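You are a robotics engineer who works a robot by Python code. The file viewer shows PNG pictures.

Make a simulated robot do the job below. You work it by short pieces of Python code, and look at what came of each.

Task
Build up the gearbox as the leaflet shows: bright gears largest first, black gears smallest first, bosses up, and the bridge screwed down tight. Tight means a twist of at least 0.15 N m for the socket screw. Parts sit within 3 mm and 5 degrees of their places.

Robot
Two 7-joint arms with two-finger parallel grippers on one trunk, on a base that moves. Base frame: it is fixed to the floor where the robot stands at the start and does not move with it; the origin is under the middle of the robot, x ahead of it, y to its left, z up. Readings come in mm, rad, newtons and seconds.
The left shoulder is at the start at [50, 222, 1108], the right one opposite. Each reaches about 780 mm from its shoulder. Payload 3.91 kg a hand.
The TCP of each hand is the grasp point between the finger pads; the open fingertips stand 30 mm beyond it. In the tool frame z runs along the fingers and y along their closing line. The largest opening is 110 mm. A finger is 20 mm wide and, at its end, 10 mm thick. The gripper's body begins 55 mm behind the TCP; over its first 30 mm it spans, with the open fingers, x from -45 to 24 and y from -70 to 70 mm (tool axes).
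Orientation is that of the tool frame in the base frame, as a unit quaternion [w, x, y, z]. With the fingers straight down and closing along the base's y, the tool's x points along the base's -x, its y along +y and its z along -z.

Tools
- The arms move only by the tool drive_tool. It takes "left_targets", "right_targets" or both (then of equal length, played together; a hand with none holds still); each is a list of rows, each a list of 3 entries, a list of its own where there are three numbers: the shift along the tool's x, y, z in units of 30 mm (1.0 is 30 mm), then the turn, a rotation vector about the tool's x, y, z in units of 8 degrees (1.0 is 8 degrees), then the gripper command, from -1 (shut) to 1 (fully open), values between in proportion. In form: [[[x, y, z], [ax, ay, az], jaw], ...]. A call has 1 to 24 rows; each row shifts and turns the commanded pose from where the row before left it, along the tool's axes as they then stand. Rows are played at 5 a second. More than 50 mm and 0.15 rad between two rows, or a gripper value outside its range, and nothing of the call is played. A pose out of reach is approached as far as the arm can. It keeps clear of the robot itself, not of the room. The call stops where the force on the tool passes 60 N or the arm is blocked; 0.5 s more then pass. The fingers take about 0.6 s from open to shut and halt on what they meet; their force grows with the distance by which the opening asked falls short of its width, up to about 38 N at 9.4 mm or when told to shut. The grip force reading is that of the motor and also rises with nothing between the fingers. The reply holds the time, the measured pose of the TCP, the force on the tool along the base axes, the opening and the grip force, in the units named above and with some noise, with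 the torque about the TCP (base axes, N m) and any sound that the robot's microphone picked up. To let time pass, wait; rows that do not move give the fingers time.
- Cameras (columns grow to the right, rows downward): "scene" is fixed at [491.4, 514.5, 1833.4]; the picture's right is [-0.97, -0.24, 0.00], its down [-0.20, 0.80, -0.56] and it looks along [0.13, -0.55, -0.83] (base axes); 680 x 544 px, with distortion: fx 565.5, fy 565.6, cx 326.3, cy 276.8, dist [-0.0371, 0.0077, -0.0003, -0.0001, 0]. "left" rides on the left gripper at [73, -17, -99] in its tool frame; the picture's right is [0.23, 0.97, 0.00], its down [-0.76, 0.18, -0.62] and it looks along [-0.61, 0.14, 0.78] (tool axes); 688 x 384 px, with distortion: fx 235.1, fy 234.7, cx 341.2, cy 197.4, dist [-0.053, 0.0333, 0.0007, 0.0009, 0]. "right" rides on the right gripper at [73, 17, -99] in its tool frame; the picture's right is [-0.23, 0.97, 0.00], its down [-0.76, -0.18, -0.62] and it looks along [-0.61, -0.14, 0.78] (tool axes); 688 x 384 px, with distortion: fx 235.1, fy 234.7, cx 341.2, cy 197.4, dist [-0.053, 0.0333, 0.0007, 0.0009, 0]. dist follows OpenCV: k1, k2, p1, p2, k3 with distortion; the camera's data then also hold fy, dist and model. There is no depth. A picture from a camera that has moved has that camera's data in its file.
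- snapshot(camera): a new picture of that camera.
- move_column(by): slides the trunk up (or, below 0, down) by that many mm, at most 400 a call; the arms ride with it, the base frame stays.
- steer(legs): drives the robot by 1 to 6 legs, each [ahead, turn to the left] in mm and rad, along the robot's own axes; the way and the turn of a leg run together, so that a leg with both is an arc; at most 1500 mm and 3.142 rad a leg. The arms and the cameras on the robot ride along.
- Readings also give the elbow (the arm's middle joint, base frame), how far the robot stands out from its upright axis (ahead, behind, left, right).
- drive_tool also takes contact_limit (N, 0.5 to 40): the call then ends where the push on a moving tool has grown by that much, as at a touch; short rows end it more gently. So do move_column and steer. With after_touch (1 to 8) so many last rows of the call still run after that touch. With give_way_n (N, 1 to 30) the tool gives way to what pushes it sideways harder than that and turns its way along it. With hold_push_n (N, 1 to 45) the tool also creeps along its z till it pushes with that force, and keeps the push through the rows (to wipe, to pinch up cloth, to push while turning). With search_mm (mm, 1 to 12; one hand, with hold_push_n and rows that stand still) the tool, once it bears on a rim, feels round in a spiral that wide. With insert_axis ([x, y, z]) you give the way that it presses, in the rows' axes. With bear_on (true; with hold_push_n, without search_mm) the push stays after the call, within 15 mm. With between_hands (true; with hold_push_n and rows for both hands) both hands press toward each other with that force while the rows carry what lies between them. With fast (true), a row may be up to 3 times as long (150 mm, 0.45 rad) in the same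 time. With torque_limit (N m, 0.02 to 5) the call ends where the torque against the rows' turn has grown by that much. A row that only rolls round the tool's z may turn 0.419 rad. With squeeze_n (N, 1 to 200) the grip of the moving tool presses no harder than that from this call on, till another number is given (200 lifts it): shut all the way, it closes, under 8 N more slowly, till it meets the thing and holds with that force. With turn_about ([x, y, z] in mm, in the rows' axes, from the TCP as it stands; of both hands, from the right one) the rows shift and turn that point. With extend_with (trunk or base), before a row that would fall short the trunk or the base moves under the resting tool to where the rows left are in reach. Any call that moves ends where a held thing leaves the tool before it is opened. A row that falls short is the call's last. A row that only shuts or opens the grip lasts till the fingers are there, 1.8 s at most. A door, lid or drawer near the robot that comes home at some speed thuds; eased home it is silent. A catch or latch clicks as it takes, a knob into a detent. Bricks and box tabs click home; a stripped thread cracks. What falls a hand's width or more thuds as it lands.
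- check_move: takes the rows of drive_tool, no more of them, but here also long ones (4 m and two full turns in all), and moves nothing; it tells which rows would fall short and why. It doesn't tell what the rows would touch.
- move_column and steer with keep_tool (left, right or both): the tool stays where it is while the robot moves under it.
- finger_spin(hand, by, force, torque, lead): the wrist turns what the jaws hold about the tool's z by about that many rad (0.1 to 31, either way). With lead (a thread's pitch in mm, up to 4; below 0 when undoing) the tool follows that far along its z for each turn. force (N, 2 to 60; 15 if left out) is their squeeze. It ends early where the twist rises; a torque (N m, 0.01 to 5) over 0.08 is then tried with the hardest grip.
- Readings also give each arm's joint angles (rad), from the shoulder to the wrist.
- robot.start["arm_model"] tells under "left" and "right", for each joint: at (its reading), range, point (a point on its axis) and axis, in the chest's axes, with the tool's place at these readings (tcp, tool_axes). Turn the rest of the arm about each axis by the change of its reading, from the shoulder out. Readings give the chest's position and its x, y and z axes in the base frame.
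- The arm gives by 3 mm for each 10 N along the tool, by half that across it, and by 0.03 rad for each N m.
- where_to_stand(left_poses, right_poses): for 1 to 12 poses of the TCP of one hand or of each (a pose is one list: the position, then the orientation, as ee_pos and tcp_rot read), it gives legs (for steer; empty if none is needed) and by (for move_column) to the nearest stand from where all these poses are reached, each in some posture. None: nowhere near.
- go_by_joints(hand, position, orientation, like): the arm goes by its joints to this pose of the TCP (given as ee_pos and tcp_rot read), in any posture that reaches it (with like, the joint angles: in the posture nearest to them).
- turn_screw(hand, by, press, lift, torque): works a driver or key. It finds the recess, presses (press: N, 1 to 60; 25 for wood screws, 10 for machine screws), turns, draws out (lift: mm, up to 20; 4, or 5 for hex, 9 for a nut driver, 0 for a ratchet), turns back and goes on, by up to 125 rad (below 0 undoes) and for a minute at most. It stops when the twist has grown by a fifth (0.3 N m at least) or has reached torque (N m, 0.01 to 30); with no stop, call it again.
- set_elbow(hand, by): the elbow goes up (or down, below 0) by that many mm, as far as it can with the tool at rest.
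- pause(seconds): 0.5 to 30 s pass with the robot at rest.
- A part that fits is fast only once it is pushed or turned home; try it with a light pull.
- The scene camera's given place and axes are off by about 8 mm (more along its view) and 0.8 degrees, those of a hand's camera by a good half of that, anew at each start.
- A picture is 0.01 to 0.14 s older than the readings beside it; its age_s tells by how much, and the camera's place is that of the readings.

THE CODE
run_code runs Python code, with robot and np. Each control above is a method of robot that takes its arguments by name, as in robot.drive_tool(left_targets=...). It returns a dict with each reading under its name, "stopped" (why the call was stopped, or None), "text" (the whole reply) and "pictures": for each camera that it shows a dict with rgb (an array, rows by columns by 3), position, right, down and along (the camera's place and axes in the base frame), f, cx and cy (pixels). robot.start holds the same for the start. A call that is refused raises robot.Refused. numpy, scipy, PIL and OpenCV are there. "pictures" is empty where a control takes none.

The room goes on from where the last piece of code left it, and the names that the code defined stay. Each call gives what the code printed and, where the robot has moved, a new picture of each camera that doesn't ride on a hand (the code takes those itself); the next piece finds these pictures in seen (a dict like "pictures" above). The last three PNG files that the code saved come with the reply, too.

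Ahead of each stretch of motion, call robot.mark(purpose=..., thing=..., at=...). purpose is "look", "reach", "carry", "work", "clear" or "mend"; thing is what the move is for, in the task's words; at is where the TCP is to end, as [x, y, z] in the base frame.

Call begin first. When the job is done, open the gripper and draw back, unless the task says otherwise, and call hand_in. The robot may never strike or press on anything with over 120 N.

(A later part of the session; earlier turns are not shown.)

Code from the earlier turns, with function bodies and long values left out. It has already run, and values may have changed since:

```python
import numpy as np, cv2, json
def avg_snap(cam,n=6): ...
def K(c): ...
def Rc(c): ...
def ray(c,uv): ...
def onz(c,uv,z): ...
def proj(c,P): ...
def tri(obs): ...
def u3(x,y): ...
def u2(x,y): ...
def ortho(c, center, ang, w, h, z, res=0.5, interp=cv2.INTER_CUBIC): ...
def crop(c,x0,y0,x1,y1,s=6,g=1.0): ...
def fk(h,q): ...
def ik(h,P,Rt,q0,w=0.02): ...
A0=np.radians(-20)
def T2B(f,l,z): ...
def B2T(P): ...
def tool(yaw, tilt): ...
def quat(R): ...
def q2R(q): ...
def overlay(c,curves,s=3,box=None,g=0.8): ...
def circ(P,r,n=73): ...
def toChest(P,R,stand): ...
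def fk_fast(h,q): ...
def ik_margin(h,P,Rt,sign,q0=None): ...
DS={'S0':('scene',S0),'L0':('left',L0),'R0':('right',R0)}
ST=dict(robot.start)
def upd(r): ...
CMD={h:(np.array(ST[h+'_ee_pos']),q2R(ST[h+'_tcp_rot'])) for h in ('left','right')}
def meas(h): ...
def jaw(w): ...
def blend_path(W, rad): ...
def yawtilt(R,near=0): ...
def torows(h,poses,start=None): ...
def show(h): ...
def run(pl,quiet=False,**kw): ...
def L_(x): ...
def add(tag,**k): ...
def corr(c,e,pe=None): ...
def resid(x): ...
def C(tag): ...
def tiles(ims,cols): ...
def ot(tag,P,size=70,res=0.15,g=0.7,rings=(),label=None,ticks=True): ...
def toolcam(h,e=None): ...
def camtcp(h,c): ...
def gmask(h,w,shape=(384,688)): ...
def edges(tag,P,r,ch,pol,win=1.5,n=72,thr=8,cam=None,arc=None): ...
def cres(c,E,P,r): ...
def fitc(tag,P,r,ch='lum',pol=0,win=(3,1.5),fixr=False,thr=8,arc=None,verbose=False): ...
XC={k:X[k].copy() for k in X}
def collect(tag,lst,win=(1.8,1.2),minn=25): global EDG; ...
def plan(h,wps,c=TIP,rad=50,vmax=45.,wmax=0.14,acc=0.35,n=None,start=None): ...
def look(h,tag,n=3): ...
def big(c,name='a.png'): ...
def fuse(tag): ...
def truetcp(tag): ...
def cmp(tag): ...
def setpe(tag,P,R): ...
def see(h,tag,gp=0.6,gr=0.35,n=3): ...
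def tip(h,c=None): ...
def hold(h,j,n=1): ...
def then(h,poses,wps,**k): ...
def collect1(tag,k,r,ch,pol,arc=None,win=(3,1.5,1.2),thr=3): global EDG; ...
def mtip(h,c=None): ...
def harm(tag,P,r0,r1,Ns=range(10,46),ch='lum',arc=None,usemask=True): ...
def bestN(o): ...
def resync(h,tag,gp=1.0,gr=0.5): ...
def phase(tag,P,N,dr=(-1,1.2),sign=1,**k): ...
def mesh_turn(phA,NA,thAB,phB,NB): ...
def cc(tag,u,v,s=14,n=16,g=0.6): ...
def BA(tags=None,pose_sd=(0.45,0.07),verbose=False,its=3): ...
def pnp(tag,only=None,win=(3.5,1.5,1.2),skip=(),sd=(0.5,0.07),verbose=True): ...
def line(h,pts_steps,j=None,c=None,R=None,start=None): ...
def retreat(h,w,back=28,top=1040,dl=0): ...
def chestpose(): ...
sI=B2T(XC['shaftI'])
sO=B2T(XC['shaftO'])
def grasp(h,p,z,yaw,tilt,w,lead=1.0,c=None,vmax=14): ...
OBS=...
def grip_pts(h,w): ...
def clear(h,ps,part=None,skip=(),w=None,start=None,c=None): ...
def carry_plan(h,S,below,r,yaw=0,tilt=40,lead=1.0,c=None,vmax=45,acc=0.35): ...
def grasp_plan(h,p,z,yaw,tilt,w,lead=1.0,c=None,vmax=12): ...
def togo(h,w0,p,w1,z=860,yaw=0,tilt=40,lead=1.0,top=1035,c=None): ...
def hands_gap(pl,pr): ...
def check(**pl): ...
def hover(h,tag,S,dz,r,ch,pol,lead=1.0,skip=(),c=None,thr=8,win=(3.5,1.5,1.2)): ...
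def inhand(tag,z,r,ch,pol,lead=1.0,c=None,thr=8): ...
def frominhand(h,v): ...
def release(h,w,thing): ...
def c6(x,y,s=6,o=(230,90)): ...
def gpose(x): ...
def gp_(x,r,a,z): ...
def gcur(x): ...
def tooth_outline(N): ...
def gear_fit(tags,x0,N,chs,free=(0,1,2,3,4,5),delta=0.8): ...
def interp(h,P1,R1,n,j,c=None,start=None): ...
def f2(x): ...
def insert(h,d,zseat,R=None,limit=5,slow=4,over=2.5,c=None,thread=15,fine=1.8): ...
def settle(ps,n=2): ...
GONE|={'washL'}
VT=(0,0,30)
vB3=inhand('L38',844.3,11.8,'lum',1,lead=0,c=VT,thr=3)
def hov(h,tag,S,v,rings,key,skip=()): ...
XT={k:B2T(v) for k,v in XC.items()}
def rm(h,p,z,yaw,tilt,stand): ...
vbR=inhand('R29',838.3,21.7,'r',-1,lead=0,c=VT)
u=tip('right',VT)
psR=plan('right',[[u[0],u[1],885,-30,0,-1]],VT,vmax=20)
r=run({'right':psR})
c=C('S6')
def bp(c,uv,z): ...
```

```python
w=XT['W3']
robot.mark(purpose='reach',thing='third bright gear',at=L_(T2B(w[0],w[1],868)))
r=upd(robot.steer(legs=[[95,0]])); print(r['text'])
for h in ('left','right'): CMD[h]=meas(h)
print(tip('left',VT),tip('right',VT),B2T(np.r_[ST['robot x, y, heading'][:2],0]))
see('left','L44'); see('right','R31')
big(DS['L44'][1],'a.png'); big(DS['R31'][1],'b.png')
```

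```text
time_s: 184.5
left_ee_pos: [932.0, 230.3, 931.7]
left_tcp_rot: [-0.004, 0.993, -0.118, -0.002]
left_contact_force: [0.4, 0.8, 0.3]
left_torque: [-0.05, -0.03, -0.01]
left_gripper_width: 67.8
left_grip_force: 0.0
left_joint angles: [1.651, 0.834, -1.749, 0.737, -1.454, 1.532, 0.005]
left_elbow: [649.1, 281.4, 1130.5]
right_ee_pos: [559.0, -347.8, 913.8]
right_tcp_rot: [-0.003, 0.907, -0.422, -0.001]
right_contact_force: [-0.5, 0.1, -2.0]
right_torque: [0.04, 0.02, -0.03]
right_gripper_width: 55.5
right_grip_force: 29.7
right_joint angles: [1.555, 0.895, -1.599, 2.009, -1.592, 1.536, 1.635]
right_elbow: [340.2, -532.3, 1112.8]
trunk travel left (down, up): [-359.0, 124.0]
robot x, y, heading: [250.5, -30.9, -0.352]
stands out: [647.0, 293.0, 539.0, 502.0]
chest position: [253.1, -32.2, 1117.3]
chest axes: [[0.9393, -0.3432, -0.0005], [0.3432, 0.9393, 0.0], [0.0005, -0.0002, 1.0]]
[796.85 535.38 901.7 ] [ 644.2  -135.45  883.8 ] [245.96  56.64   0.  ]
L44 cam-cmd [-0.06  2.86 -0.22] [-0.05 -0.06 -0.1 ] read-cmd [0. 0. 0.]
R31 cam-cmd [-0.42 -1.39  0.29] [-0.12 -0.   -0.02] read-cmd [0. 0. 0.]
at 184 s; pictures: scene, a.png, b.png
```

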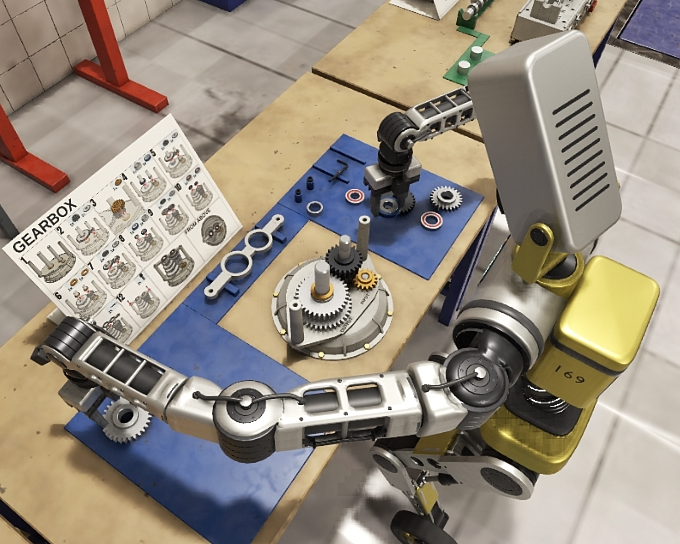

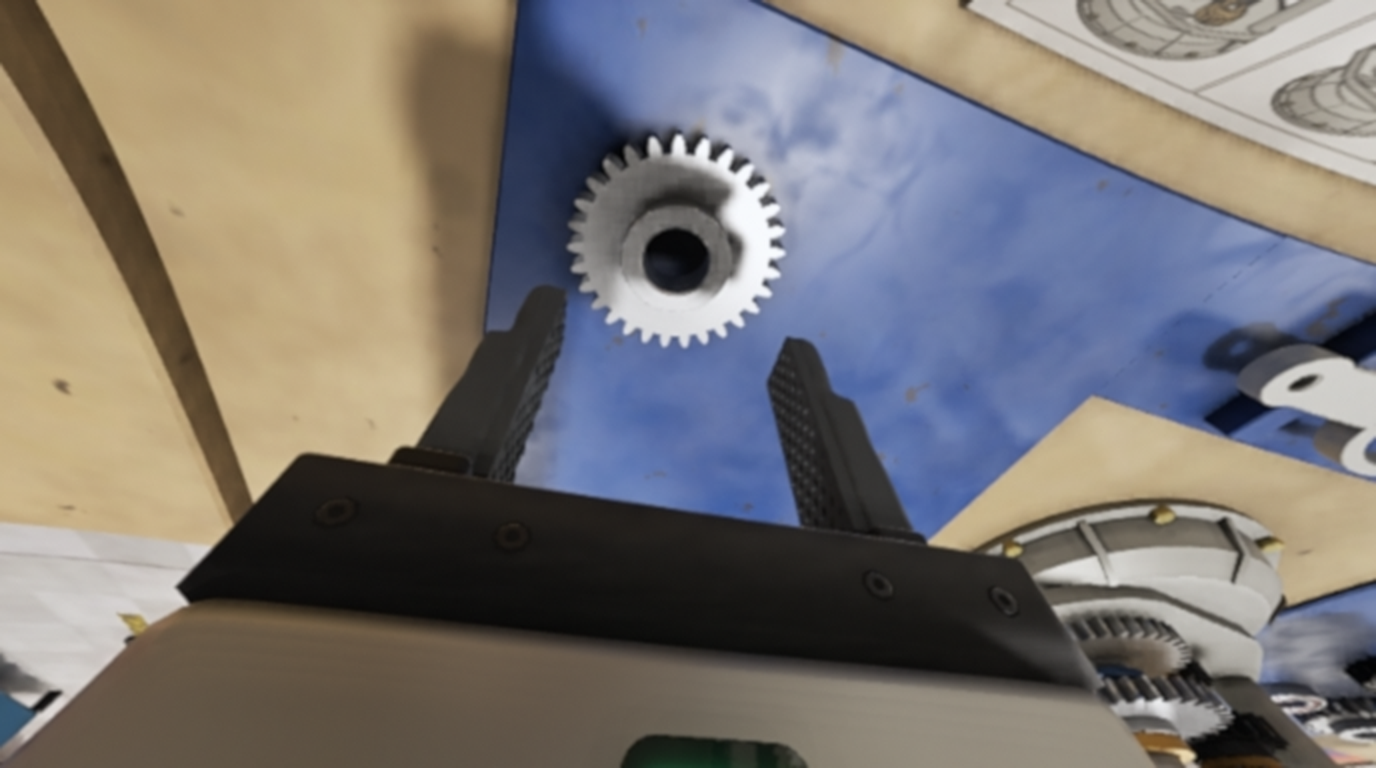

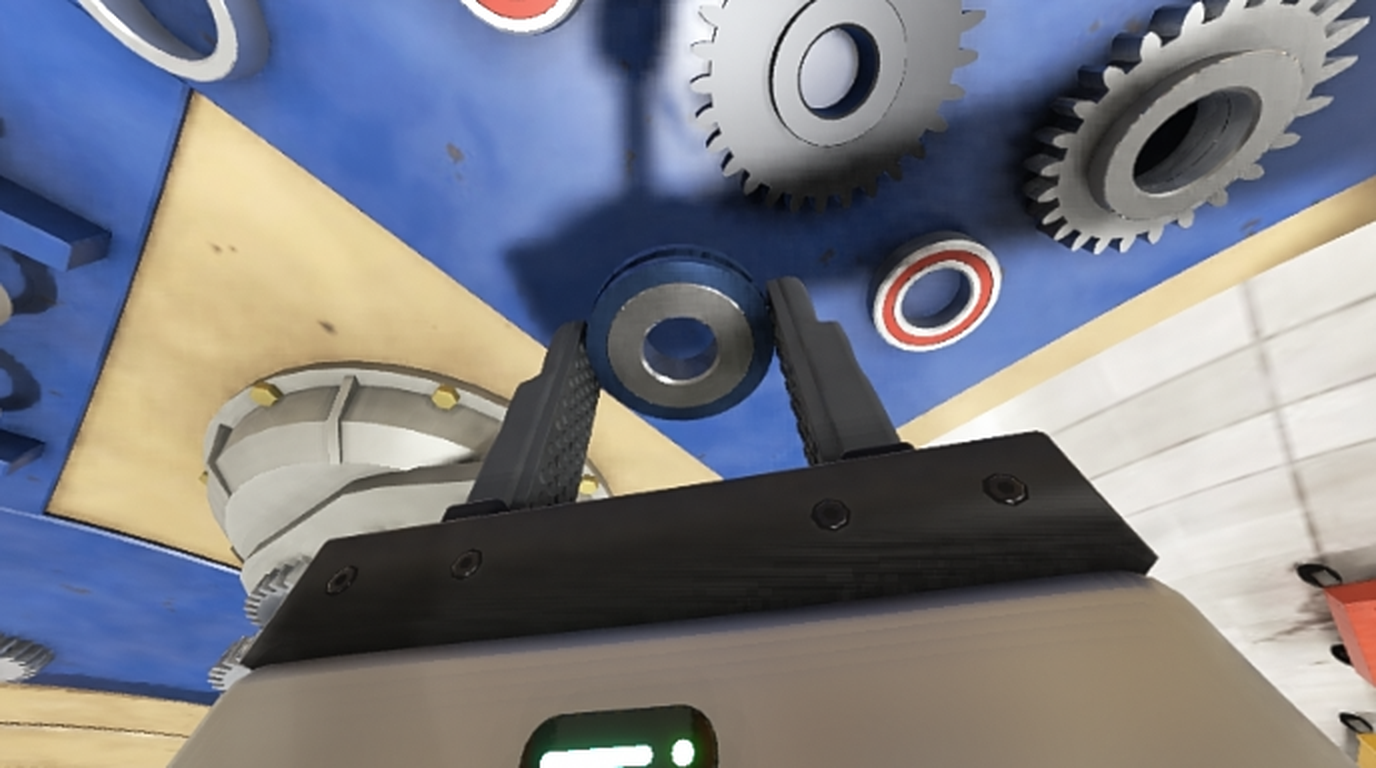

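```python
pnp('R31')
f=fitc('L44',np.r_[XC['W3'][:2],844.2],14.3,'lum',1,win=(4,2,1.2)); print(B2T(f[0]),f[1:])
pW3=B2T(f[0])
o=harm('L44',np.r_[f[0][:2],837.1],1.5*29-1,1.5*29+1.2); print(sorted([(round(abs(v),1),k) for k,v in o.items()])[-3:])
ph=phase('L44',np.r_[f[0][:2],837.1],29); print(ph)
for tg in ['L39','L40','L41','L42']:
    g=B2T(truetcp(tg)[0]+truetcp(tg)[1]@vB3)
    print(tg,phase(tg,T2B(g[0],g[1],g[2]-7.1),23,sign=-1),phase(tg,T2B(g[0],g[1],g[2]-7.1),23,sign=1))
print(yawtilt(CMD['left'][1]))
def teeth(P,N,ph,z=None):
    T=tooth_outline(N); a=T[:,1]+np.radians(ph)+A0
    return np.array(P)+np.c_[T[:,0]*np.cos(a),T[:,0]*np.sin(a),0*a]
g=B2T(truetcp('L41')[0]+truetcp('L41')[1]@vB3)
overlay(C('L41'),[(teeth(T2B(g[0],g[1],g[2]-7.1),23,1.0),(255,0,0))],6,(250,90,420,230),.6).save('a.png')
overlay(C('L44'),[(teeth(np.r_[f[0][:2],837.1],29,ph[0]),(255,0,0)),(circ(f[0],f[1]),(0,255,0))],7,(270,50,410,190),1).save('b.png')
```

```text
pnp [0.61 0.29 0.23] [-0.03 -0.02 -0.03] redL[-0.2 -0.1] redL[-0.1 -0.2] W4[0.1 0.1]
[798.78 537.08 844.2 ] (np.float64(14.068674377162234), 72, np.float64(0.19765008431540187))
[(np.float64(9.5), 28), (np.float64(17.5), 30), (np.float64(64.1), 29)]
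(np.float64(5.768217288204035), np.float64(64.09254274511686))
L39 (np.float64(-0.921133066031145), np.float64(3.430538674603567)) (np.float64(6.904953890490595), np.float64(3.430538674603567))
L40 (np.float64(-0.9170803314436057), np.float64(3.544298079381603)) (np.float64(6.909006625078134), np.float64(3.544298079381603))
L41 (np.float64(-0.25786597194795025), np.float64(3.223342181159817)) (np.float64(7.568220984573789), np.float64(3.223342181159817))
L42 (np.float64(-6.2179833527743895), np.float64(9.56484437883102)) (np.float64(1.6081036037473493), np.float64(9.56484437883102))
(np.float64(6.431492224402888), np.float64(-0.2738834671584556))
at 184 s; pictures: a.png, b.png
```

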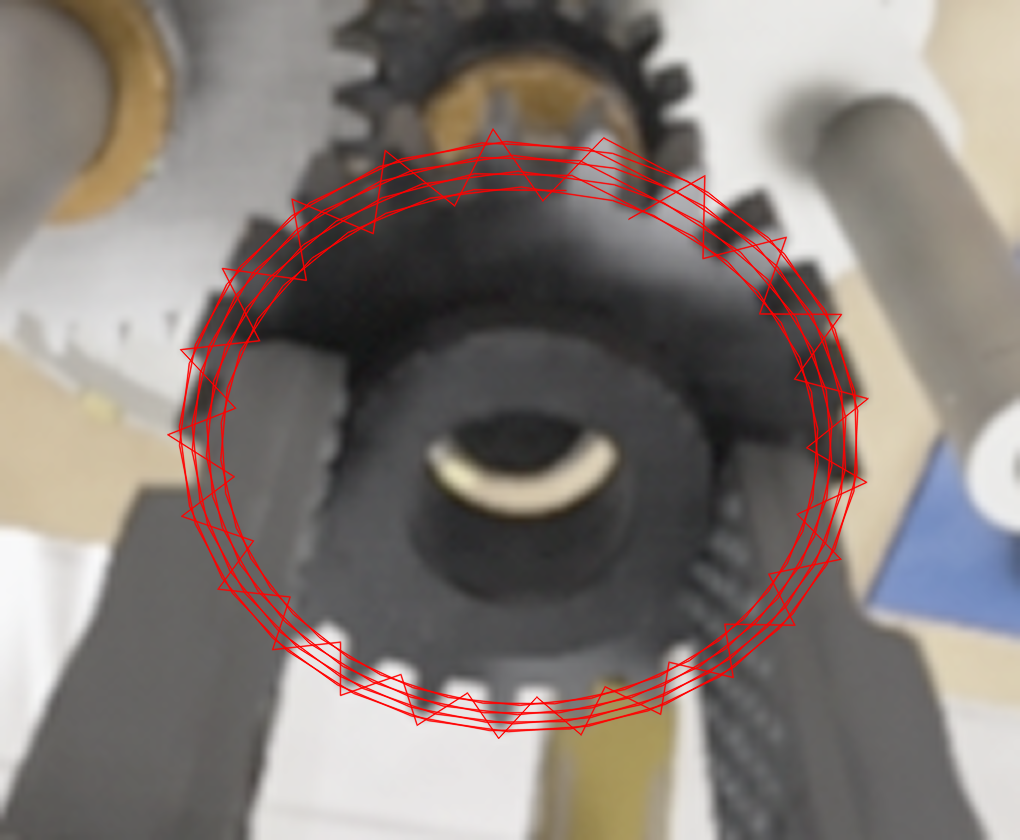

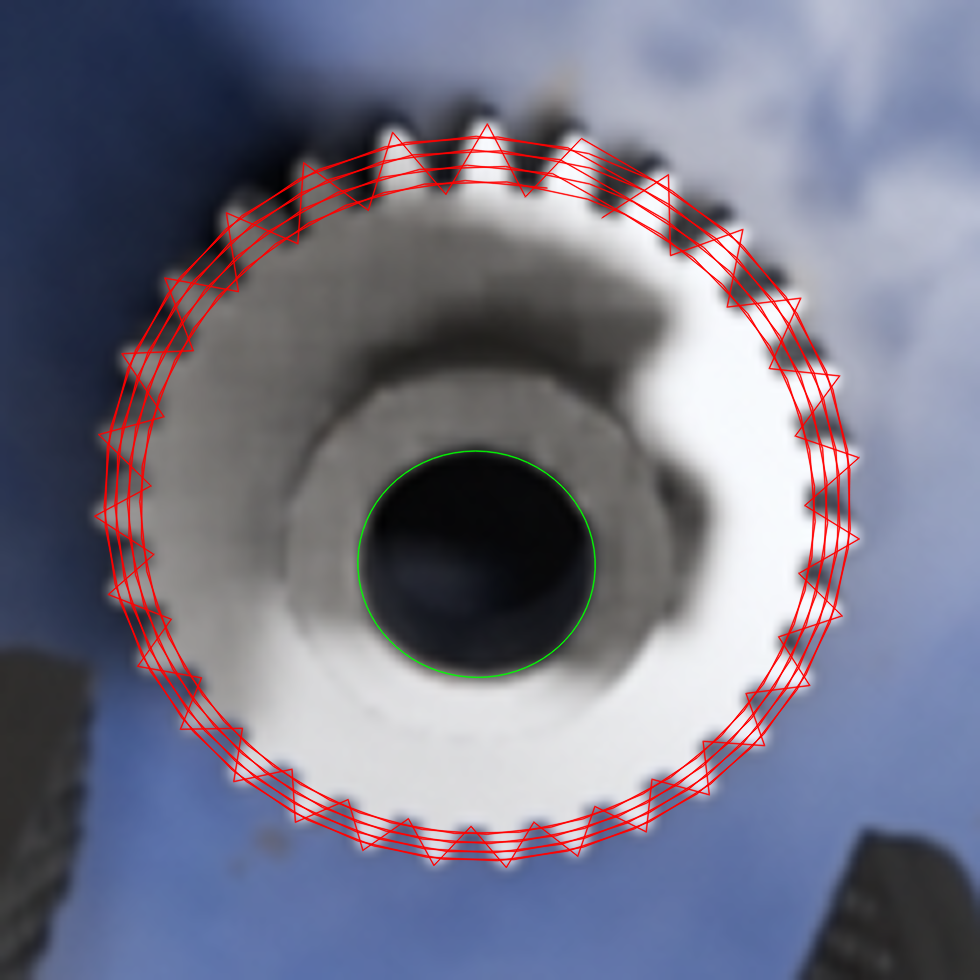

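```python
robot.mark(purpose='reach',thing='third bright gear',at=L_(T2B(pW3[0],pW3[1],868.2)))
ps=grasp_plan('left',pW3,838.2,6.6,0,68,lead=0,c=VT,vmax=14); print(len(ps))
r=run({'left':ps})
see('left','L45')
vW3=inhand('L45',844.2,14.1,'lum',1,lead=0,c=VT); print(vW3,tip('left',VT))
g=frominhand('left',vW3); print(phase('L45',T2B(g[0],g[1],837.1),29), yawtilt(CMD['left'][1]))
overlay(C('L45'),[(circ(T2B(*g),14.1),(0,255,0)),(circ(T2B(*g),23),(255,0,0))],5,(220,70,460,260),1).save('a.png')
```

```text
9
left t 187.1 tcpT [800.05 536.81 867.4 ] yt [6.22 0.13] err [ 1.27 -0.27 -0.8 ] [-0.09 -0.14 -0.38] F [-0.24  0.66  0.6 ] w 44.8 g 30.9 q [ 1.51  0.8  -1.74  0.67 -1.43  1.41 -0.03]
L45 cam-cmd [ 0.94  0.41 -1.03] [ 0.01 -0.11 -0.4 ] read-cmd [ 1.27 -0.27 -0.8 ]
in hand [-0.22  0.07  6.55] [14.  57.   0.1]
[-0.2  -0.09 23.45] [799.47 537.11 837.65]
(np.float64(5.8056611089272545), np.float64(67.17584708408556)) (np.float64(6.4634935249427485), np.float64(0.041563473848165146))
at 187 s; pictures: scene, a.png
```

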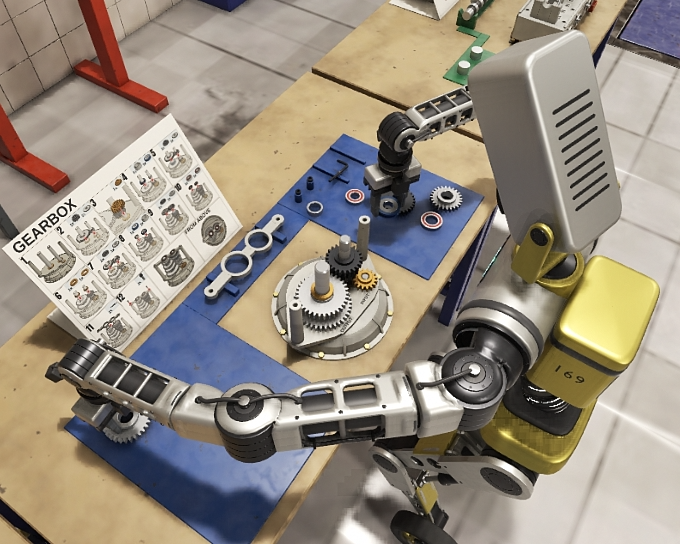

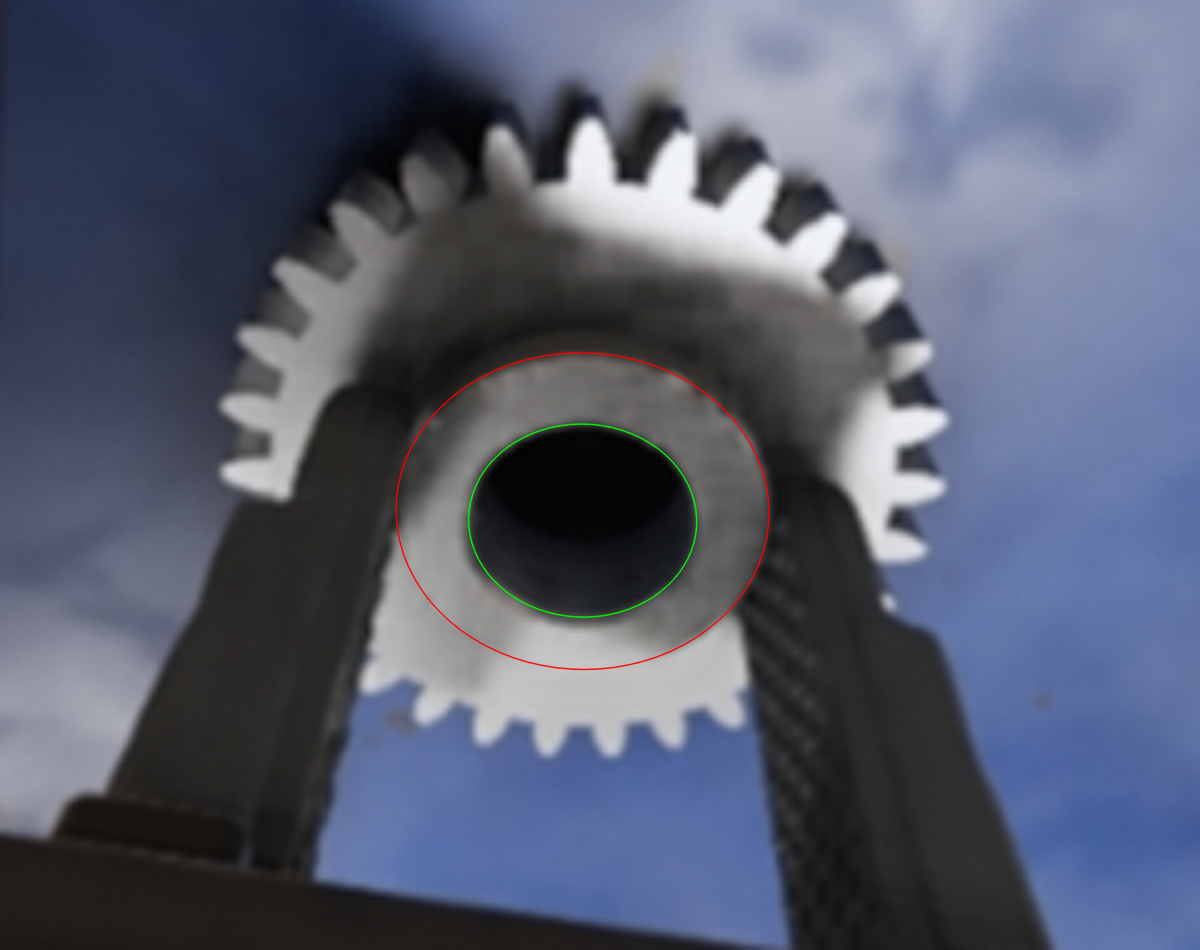

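```python
GONE.add('W3') if isinstance(GONE,set) else GONE.append('W3')
ps=settle(carry_plan('left',sO,14,46.5,yaw=0,tilt=0,lead=0,c=VT,vmax=38,acc=0.28),2)
clear('left',ps,part=(46.5,-14),w=45,c=VT)
if check(left=ps):
    robot.mark(purpose='carry',thing='third bright gear',at=L_(T2B(sO[0],sO[1],978.5)))
    r=run({'left':ps})
    if not r['stopped']:
        d,G=hov('left','L46',sO,vW3,[14.1,23],'W3')
        g=B2T(G); print(phase('L46',T2B(g[0],g[1],g[2]-7.1),29), yawtilt(CMD['left'][1]))
        f=fitc('L46',G,14.1,'lum',0); print(f and (B2T(f[0]),f[1:]))
```

```text
left 20 rows; clearance [('part-shaftO', 7.0, 17), ('part-shaftI', 20.9, 17), ('shaftO', 21.0, 17), ('part-postL', 28.5, 17)]
every row is in reach
left t 191.8 tcpT [ 624.57  154.96 1059.  ] yt [ 0.19 -0.23] err [-0.49  1.66  0.8 ] [-0.04  0.23  0.19] F [-0.64  0.3  -5.4 ] w 44.2 g 29.6 q [ 1.98  0.59 -1.58  1.89 -1.17  1.67  1.32]
L46 cam-cmd [-0.42  1.57 -0.13] [-0.08  0.12  0.05] read-cmd [-0.49  1.66  0.8 ]
pnp [ 0.04  0.57 -0.52] [ 0.05  0.11 -0.02] postR[0.3 0.2] shaftI[-0.3 -0.1] redS[ 0.1 -0.2] redS[-0.1 -0.1] redL[-0.1  0.3] redL[-0.1  0.5] W4[-0.1 -0.5]
part [ 624.23  155.29 1034.66] move [ 0.83 -1.99]
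(np.float64(-2.411391813950768), np.float64(41.898426336110965)) (np.float64(0.02555494711020856), np.float64(-0.18888819074418411))
(array([ 623.61,  155.08, 1034.66]), (np.float64(14.773788108910788), 59, np.float64(0.14214766216632455)))
at 192 s; pictures: scene, a.png
```

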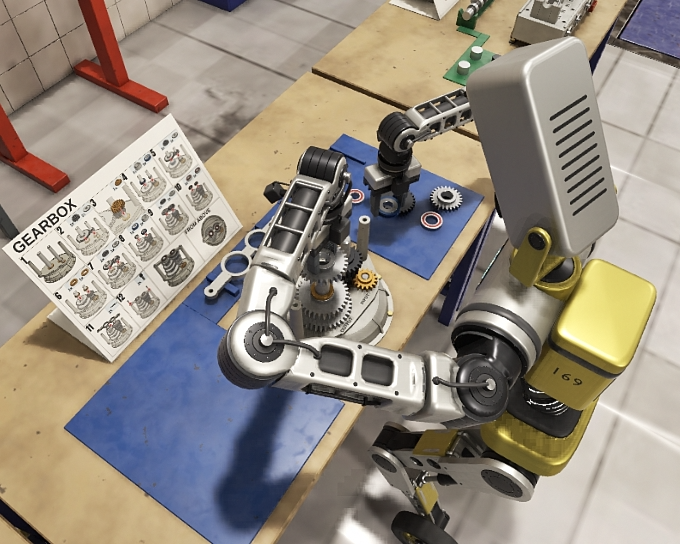

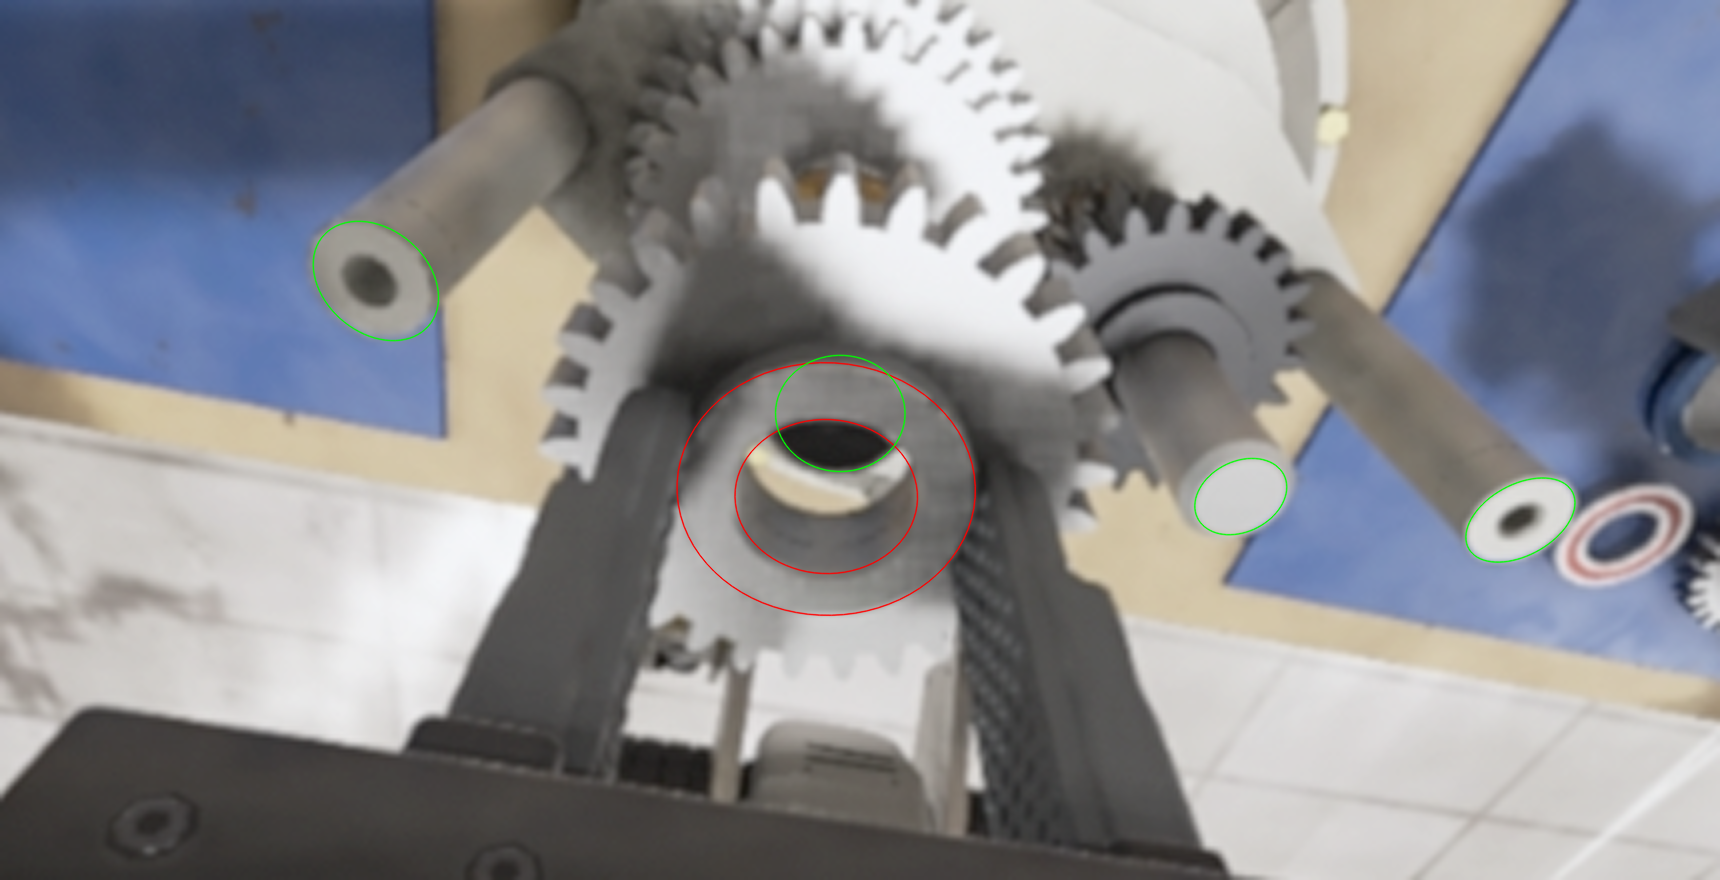

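```python
g=B2T(G)
phB=phase('L46',T2B(sI[0],sI[1],947.8),23,arc=(-100,40)); print('B3',phB)
x,sc=gear_fit(['L46'],[g[0],g[1],g[2]-7.1,0,0,-2.4],29,['lum'],free=(0,1,5)); print(x,sc)
x2,sc=gear_fit(['L46'],[g[0],g[1],g[2]-7.1,0,0,-2.4],29,['lum'],free=(0,1,2,3,4,5)); print(x2,sc)
print(mesh_turn(1.0,23,90.75,x[5],29))
```

```text
B3 (np.float64(1.1543069023336083), np.float64(25.894685930400605))
[ 624.36  155.4  1027.56    0.      0.     -2.34] 0.548
[ 624.13  155.33 1027.07    0.37   -0.02   -2.47] 0.55
2.8955175611469617
at 192 s; pictures: none, as the robot has not moved
```

```python
r=insert('left',[0.7,-2.0],948.3,R=tool(2.8,0),c=VT,slow=14,thread=15,fine=2.0)
see('left','L47',gp=0.8); pnp('L47')
g=frominhand('left',vW3); print(g,tip('left',VT))
overlay(C('L47'),[(circ(T2B(*g),23),(255,0,0))],4,(130,20,560,270),.7).save('a.png')
```

```text
STOPPED: stopped in row 8 (left hand): the force on the tool changed by as much as was asked; the commanded pose now lies on the row's line, as far along as the tool got
left t 193.9 tcpT [ 624.87  152.94 1046.5 ] yt [2.75 0.5 ] err [0. 0. 0.] [0. 0. 0.] F [ 1.09  0.5  -4.4 ] w 44.2 g 29.8 q [ 1.97  0.59 -1.59  1.92 -1.2   1.64  1.39]
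tip [ 625.15  152.81 1016.5 ] wanted 948.3 meanF None tq [0.06, -0.08, 0.02]
L47 cam-cmd [-0.8  -0.18  1.69] [0.15 0.08 0.09] read-cmd [0. 0. 0.]
pnp [-0.24  0.11  0.28] [0.06 0.01 0.  ] postR[0.3 0.3] postL[-0.  0.] shaftI[-0.2 -0.1] redS[-0.1 -0.4] redL[-0.2  0.3] redL[-0.   0.3] W4[-0.3 -0.7]
[ 624.24  153.09 1024.03] [ 624.5   152.99 1017.48]
at 194 s; pictures: scene, a.png
```

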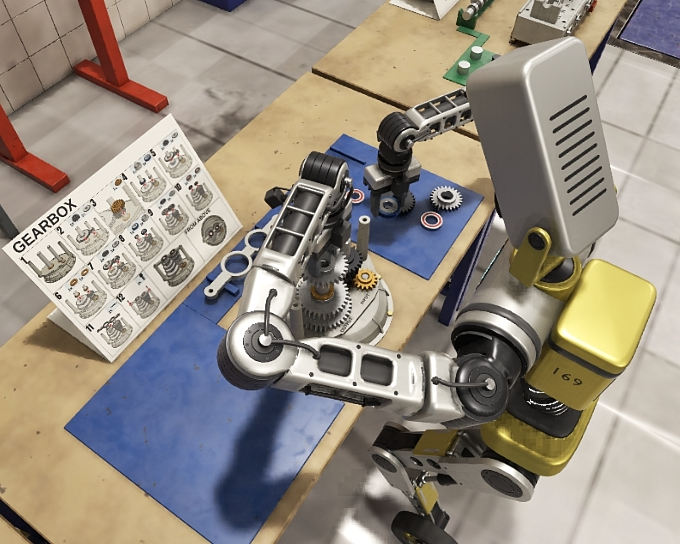

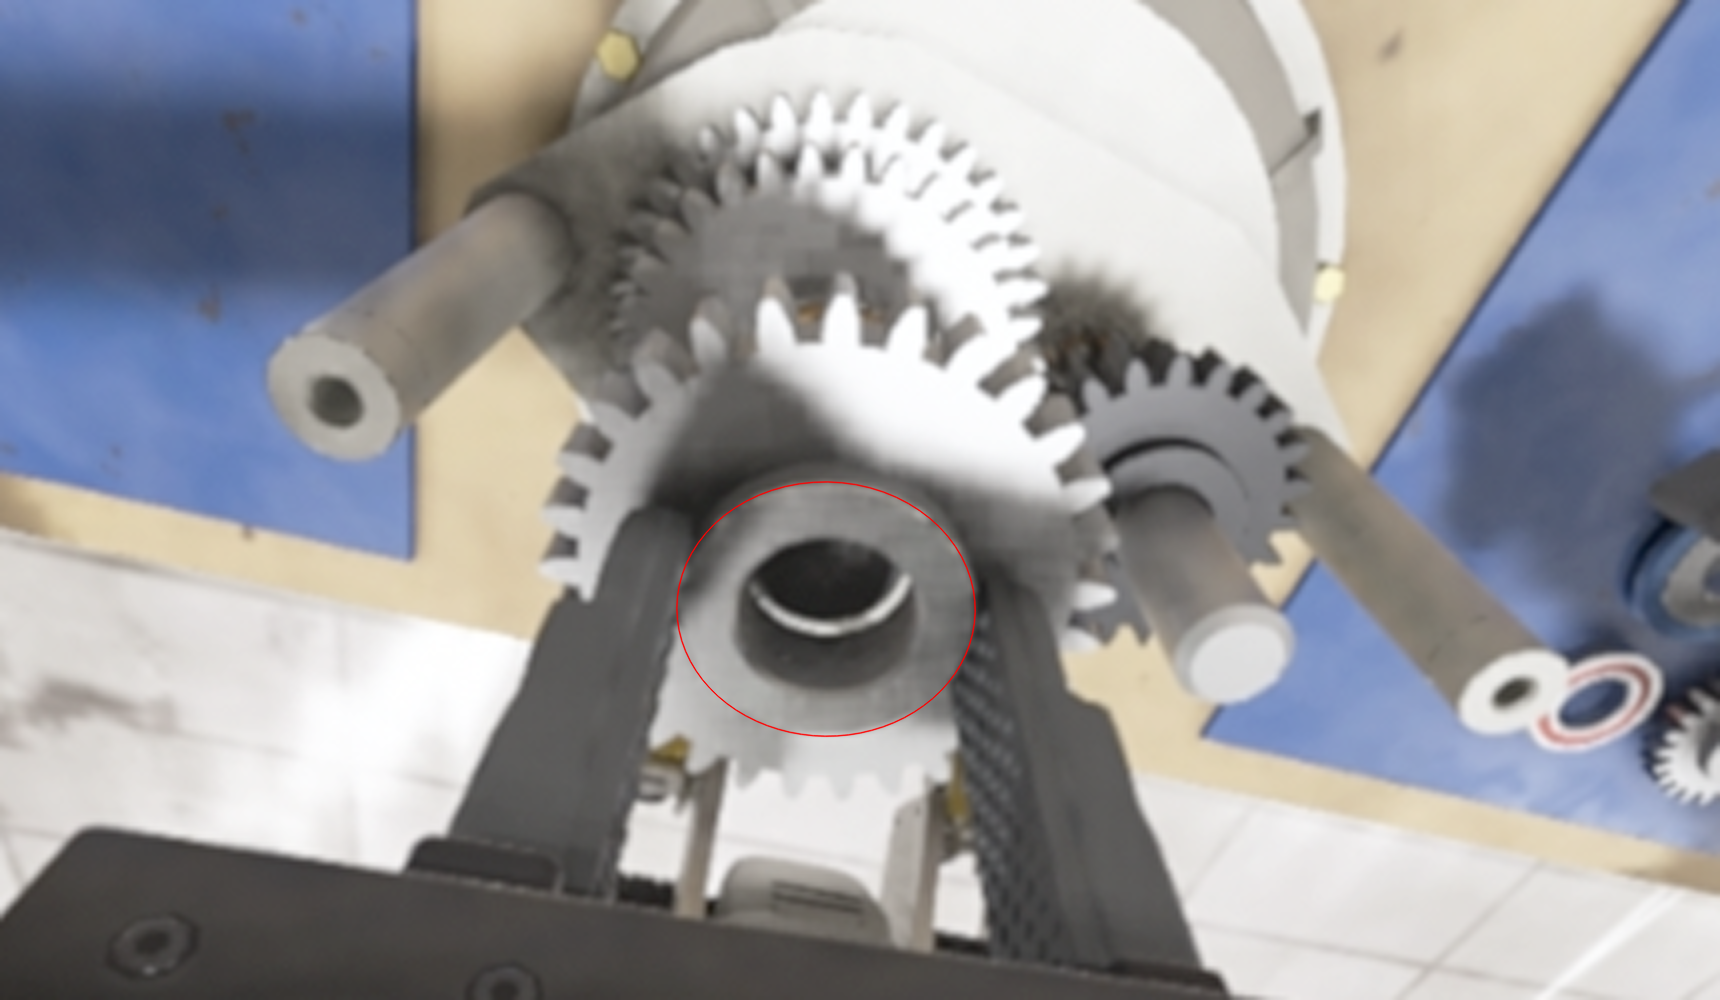

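```python
x2,sc=gear_fit(['L47'],[g[0],g[1],g[2]-7.1,0,0,0.4],29,['lum'],free=(0,1,2,3,4,5)); print(x2,sc)
print(yawtilt(CMD['left'][1]), B2T(CMD['left'][1][:,2]), sO)
```

```text
[ 624.56  152.64 1017.15   -1.67    0.22    1.32] 0.574
(np.float64(2.764225756922002), np.float64(0.46333706128817204)) [ 0.01 -0.   -1.  ] [ 625.06  153.3  1007.22]
at 194 s; pictures: none, as the robot has not moved
```

```python
t=tip('left',VT); x,y=t[0]+0.55,t[1]+0.4
ps=line('left',[([x,y,t[2]-0.5],9),([x,y,t[2]-12],2.3),([x,y,948.3+14],14),([x,y,945.8],2.0)],R=tool(2.2,0),c=VT); ps=settle(ps,2); print(len(ps))
r=run({'left':ps},contact_limit=6); print(mtip('left',VT),r.get('left_mean force'),r['left_torque'])
see('left','L48',gp=0.8); pnp('L48')
g=frominhand('left',vW3); print(g,tip('left',VT))
overlay(C('L48'),[(circ(T2B(*g),23),(255,0,0))],4,(130,20,560,270),.7).save('a.png')
```

```text
21
STOPPED: stopped in row 4 (left hand): the force on the tool changed by as much as was asked; the commanded pose now lies on the row's line, as far along as the tool got
left t 195.2 tcpT [ 625.64  152.9  1046.5 ] yt [2.28 0.16] err [0. 0. 0.] [0. 0. 0.] F [ 1.63  0.49 -5.8 ] w 44.2 g 29.9 q [ 1.97  0.58 -1.59  1.91 -1.2   1.65  1.37]
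[ 625.71  153.16 1016.5 ] None [0.02, -0.06, 0.02]
L48 cam-cmd [-0.85 -0.35 -0.66] [-0.11  0.04 -0.04] read-cmd [0. 0. 0.]
pnp [-0.56  0.29 -0.2 ] [-0.07  0.03 -0.04] postL[0.  0.1] postR[0.3 0.3] shaftI[-0.2 -0.2] redS[-0.1 -0.3] redS[-0.2 -0.2] redL[-0.   0.4] redL[0.2 0.4] W4[ 0.1 -0.5]
[ 624.56  153.22 1022.62] [ 624.78  153.18 1016.07]
at 195 s; pictures: scene, a.png
```

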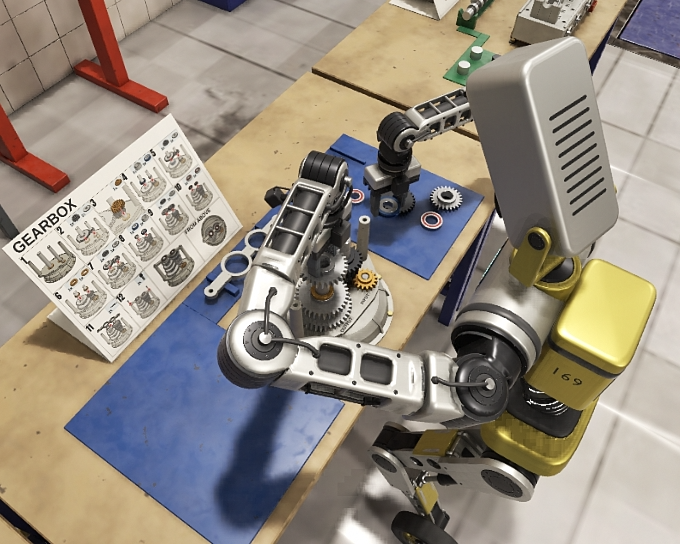

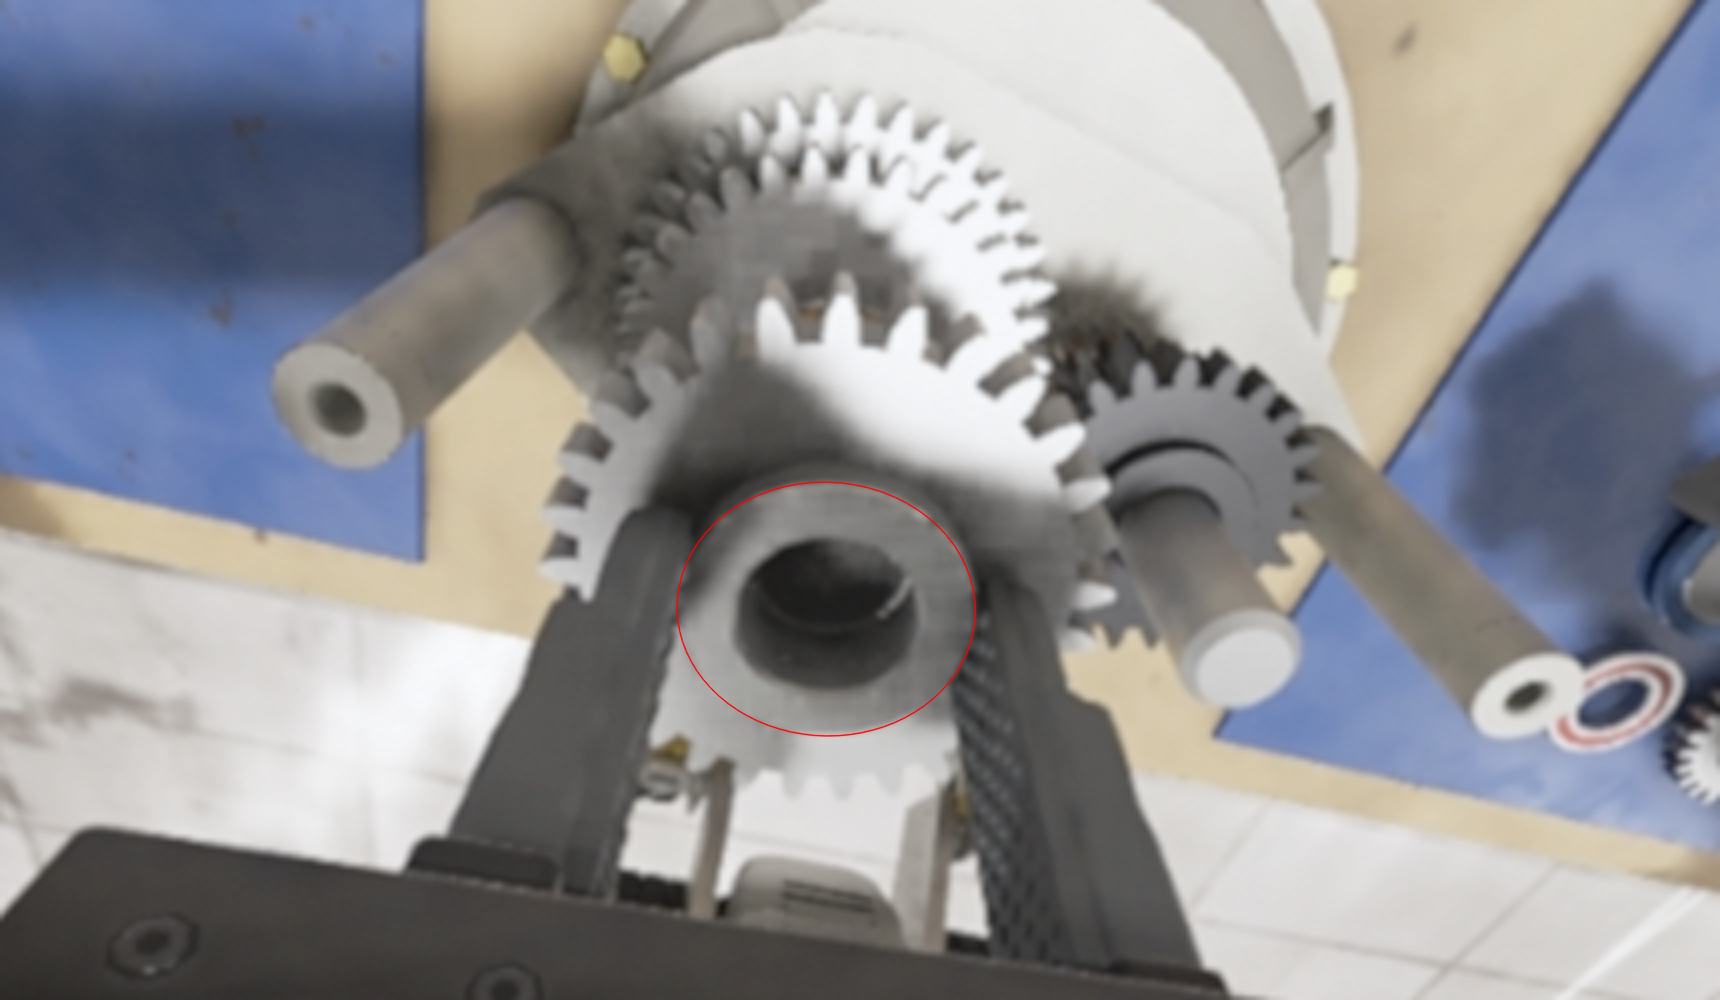

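```python
t=tip('left',VT); x,y=t[0]+0.9,t[1]+0.2
ps=line('left',[([x,y,t[2]],9),([x,y,t[2]-0.5],9),([x,y,t[2]-11],2.2),([x,y,948.3+14],14),([x,y,945.8],2.0)],R=tool(2.2,0),c=VT); ps=settle(ps,2); print(len(ps))
r=run({'left':ps},contact_limit=7); print(mtip('left',VT),r.get('left_mean force'),r['left_torque'])
see('left','L49',gp=0.8); pnp('L49')
g=frominhand('left',vW3); print(g,tip('left',VT))
overlay(C('L49'),[(circ(T2B(*g),23),(255,0,0))],4,(130,20,560,270),.7).save('a.png')
```

```text
22
left t 200.6 tcpT [626.05 152.63 978.5 ] yt [ 2.17 -0.34] err [ 0.37 -0.75  2.7 ] [-0.07  0.34 -0.03] F [ 1.26  3.55 -0.6 ] w 44.2 g 29.2 q [ 1.84  0.6  -1.67  1.98 -1.34  1.53  1.4 ]
[625.88 152.59 948.5 ] [2.03, 3.58, -0.6] [0.25, -0.03, 0.02]
L49 cam-cmd [ 0.94 -0.17  2.04] [-0.    0.34  0.07] read-cmd [ 0.37 -0.75  2.7 ]
pnp [-0.48  0.19  0.33] [ 0.04  0.13 -0.03] shaftI[ 0. -0.] redL[0.2 0.6] W4[-0.2 -0.6]
[625.16 153.31 954.76] [625.34 153.23 948.21]
at 201 s; pictures: scene, a.png
```

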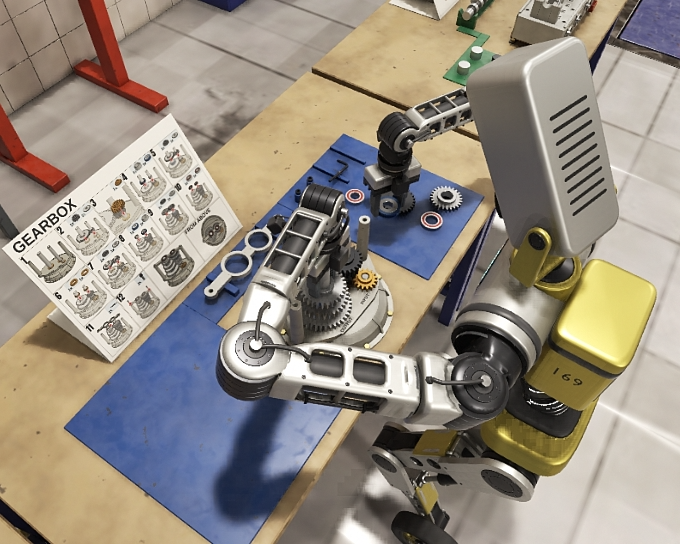

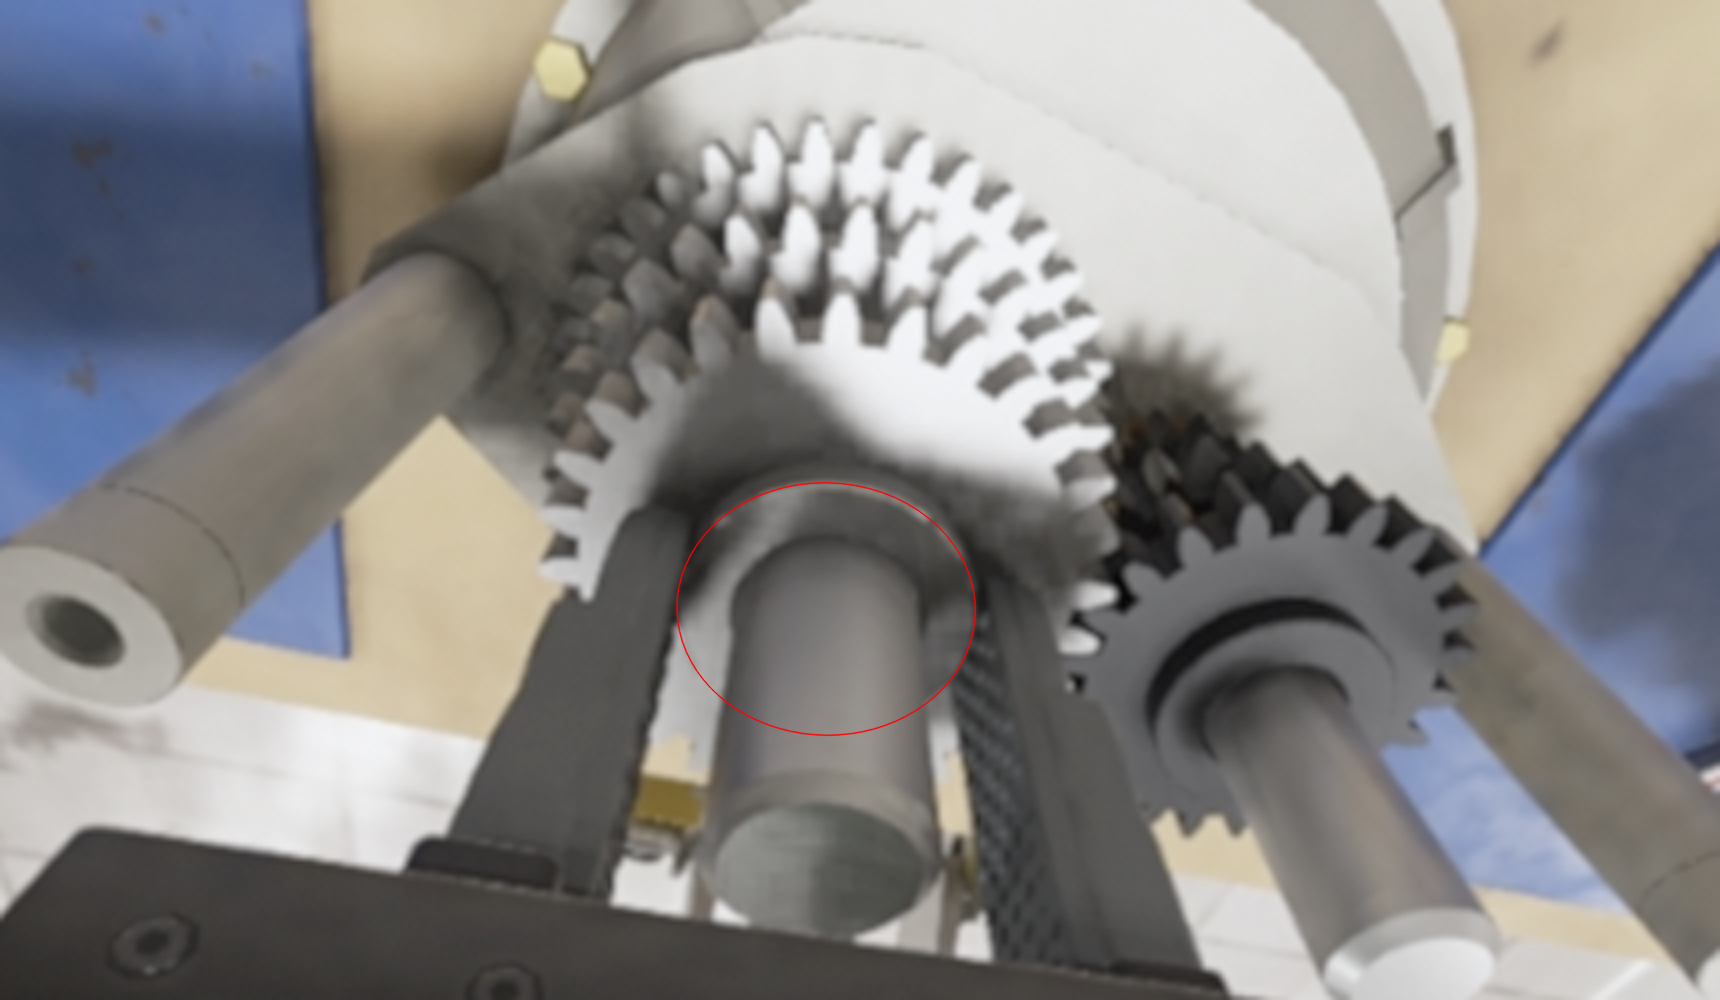

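```python
OBS['W3']=[625.1,153.3,46.5,956]
t=tip('left',VT)
psL=plan('left',[[t[0],t[1],1038,2,0,jaw(62)],[t[0]+25,300,1045,-15,0,jaw(62)],[700,420,1030,-45,0,jaw(62)]],VT,rad=[22,60],start=(meas('left')[0],CMD['left'][1]))
psR=settle(carry_plan('right',sI,1.5,28,yaw=0,tilt=0,lead=0,c=VT,vmax=30,acc=0.28),2)
clear('left',psL,c=VT); clear('right',psR,part=(28,-1.5),w=56,c=VT)
for k in range(max(len(psL),len(psR))):
    a=psL[min(k,len(psL)-1)]; b=psR[min(k,len(psR)-1)]; print(k,np.round(B2T(a[0])),np.round(B2T(b[0])))
check(left=psL,right=psR)
```

```text
left 11 rows; clearance [('W3', -4.4, 0), ('B3', -0.1, 0), ('shaftO', 16.1, 2), ('shaftI', 20.4, 0)]
right 17 rows; clearance [('part-shaftI', 7.0, 14), ('shaftI', 18.1, 13), ('postR', 25.1, 14), ('shaftO', 27.5, 14)]
0 [626. 153. 989.] [ 645. -136.  919.]
1 [ 626.  153. 1019.] [ 645. -136.  934.]
2 [ 626.  158. 1062.] [ 645. -135.  960.]
3 [ 633.  199. 1070.] [ 644. -132.  988.]
4 [ 641.  243. 1072.] [ 644. -125. 1015.]
5 [ 650.  286. 1073.] [ 643. -115. 1040.]
6 [ 662.  326. 1071.] [ 641.  -94. 1058.]
7 [ 675.  360. 1068.] [ 639.  -67. 1065.]
8 [ 688.  391. 1064.] [ 636.  -39. 1066.]
9 [ 697.  413. 1061.] [ 634.  -11. 1066.]
10 [ 700.  420. 1060.] [ 631.   17. 1066.]
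11 [ 700.  420. 1060.] [ 629.   44. 1066.]
12 [ 700.  420. 1060.] [ 627.   69. 1064.]
13 [ 700.  420. 1060.] [ 626.   75. 1051.]
14 [ 700.  420. 1060.] [ 626.   75. 1046.]
15 [ 700.  420. 1060.] [ 626.   75. 1046.]
16 [ 700.  420. 1060.] [ 626.   75. 1046.]
every row is in reach
at 201 s; pictures: scene
```

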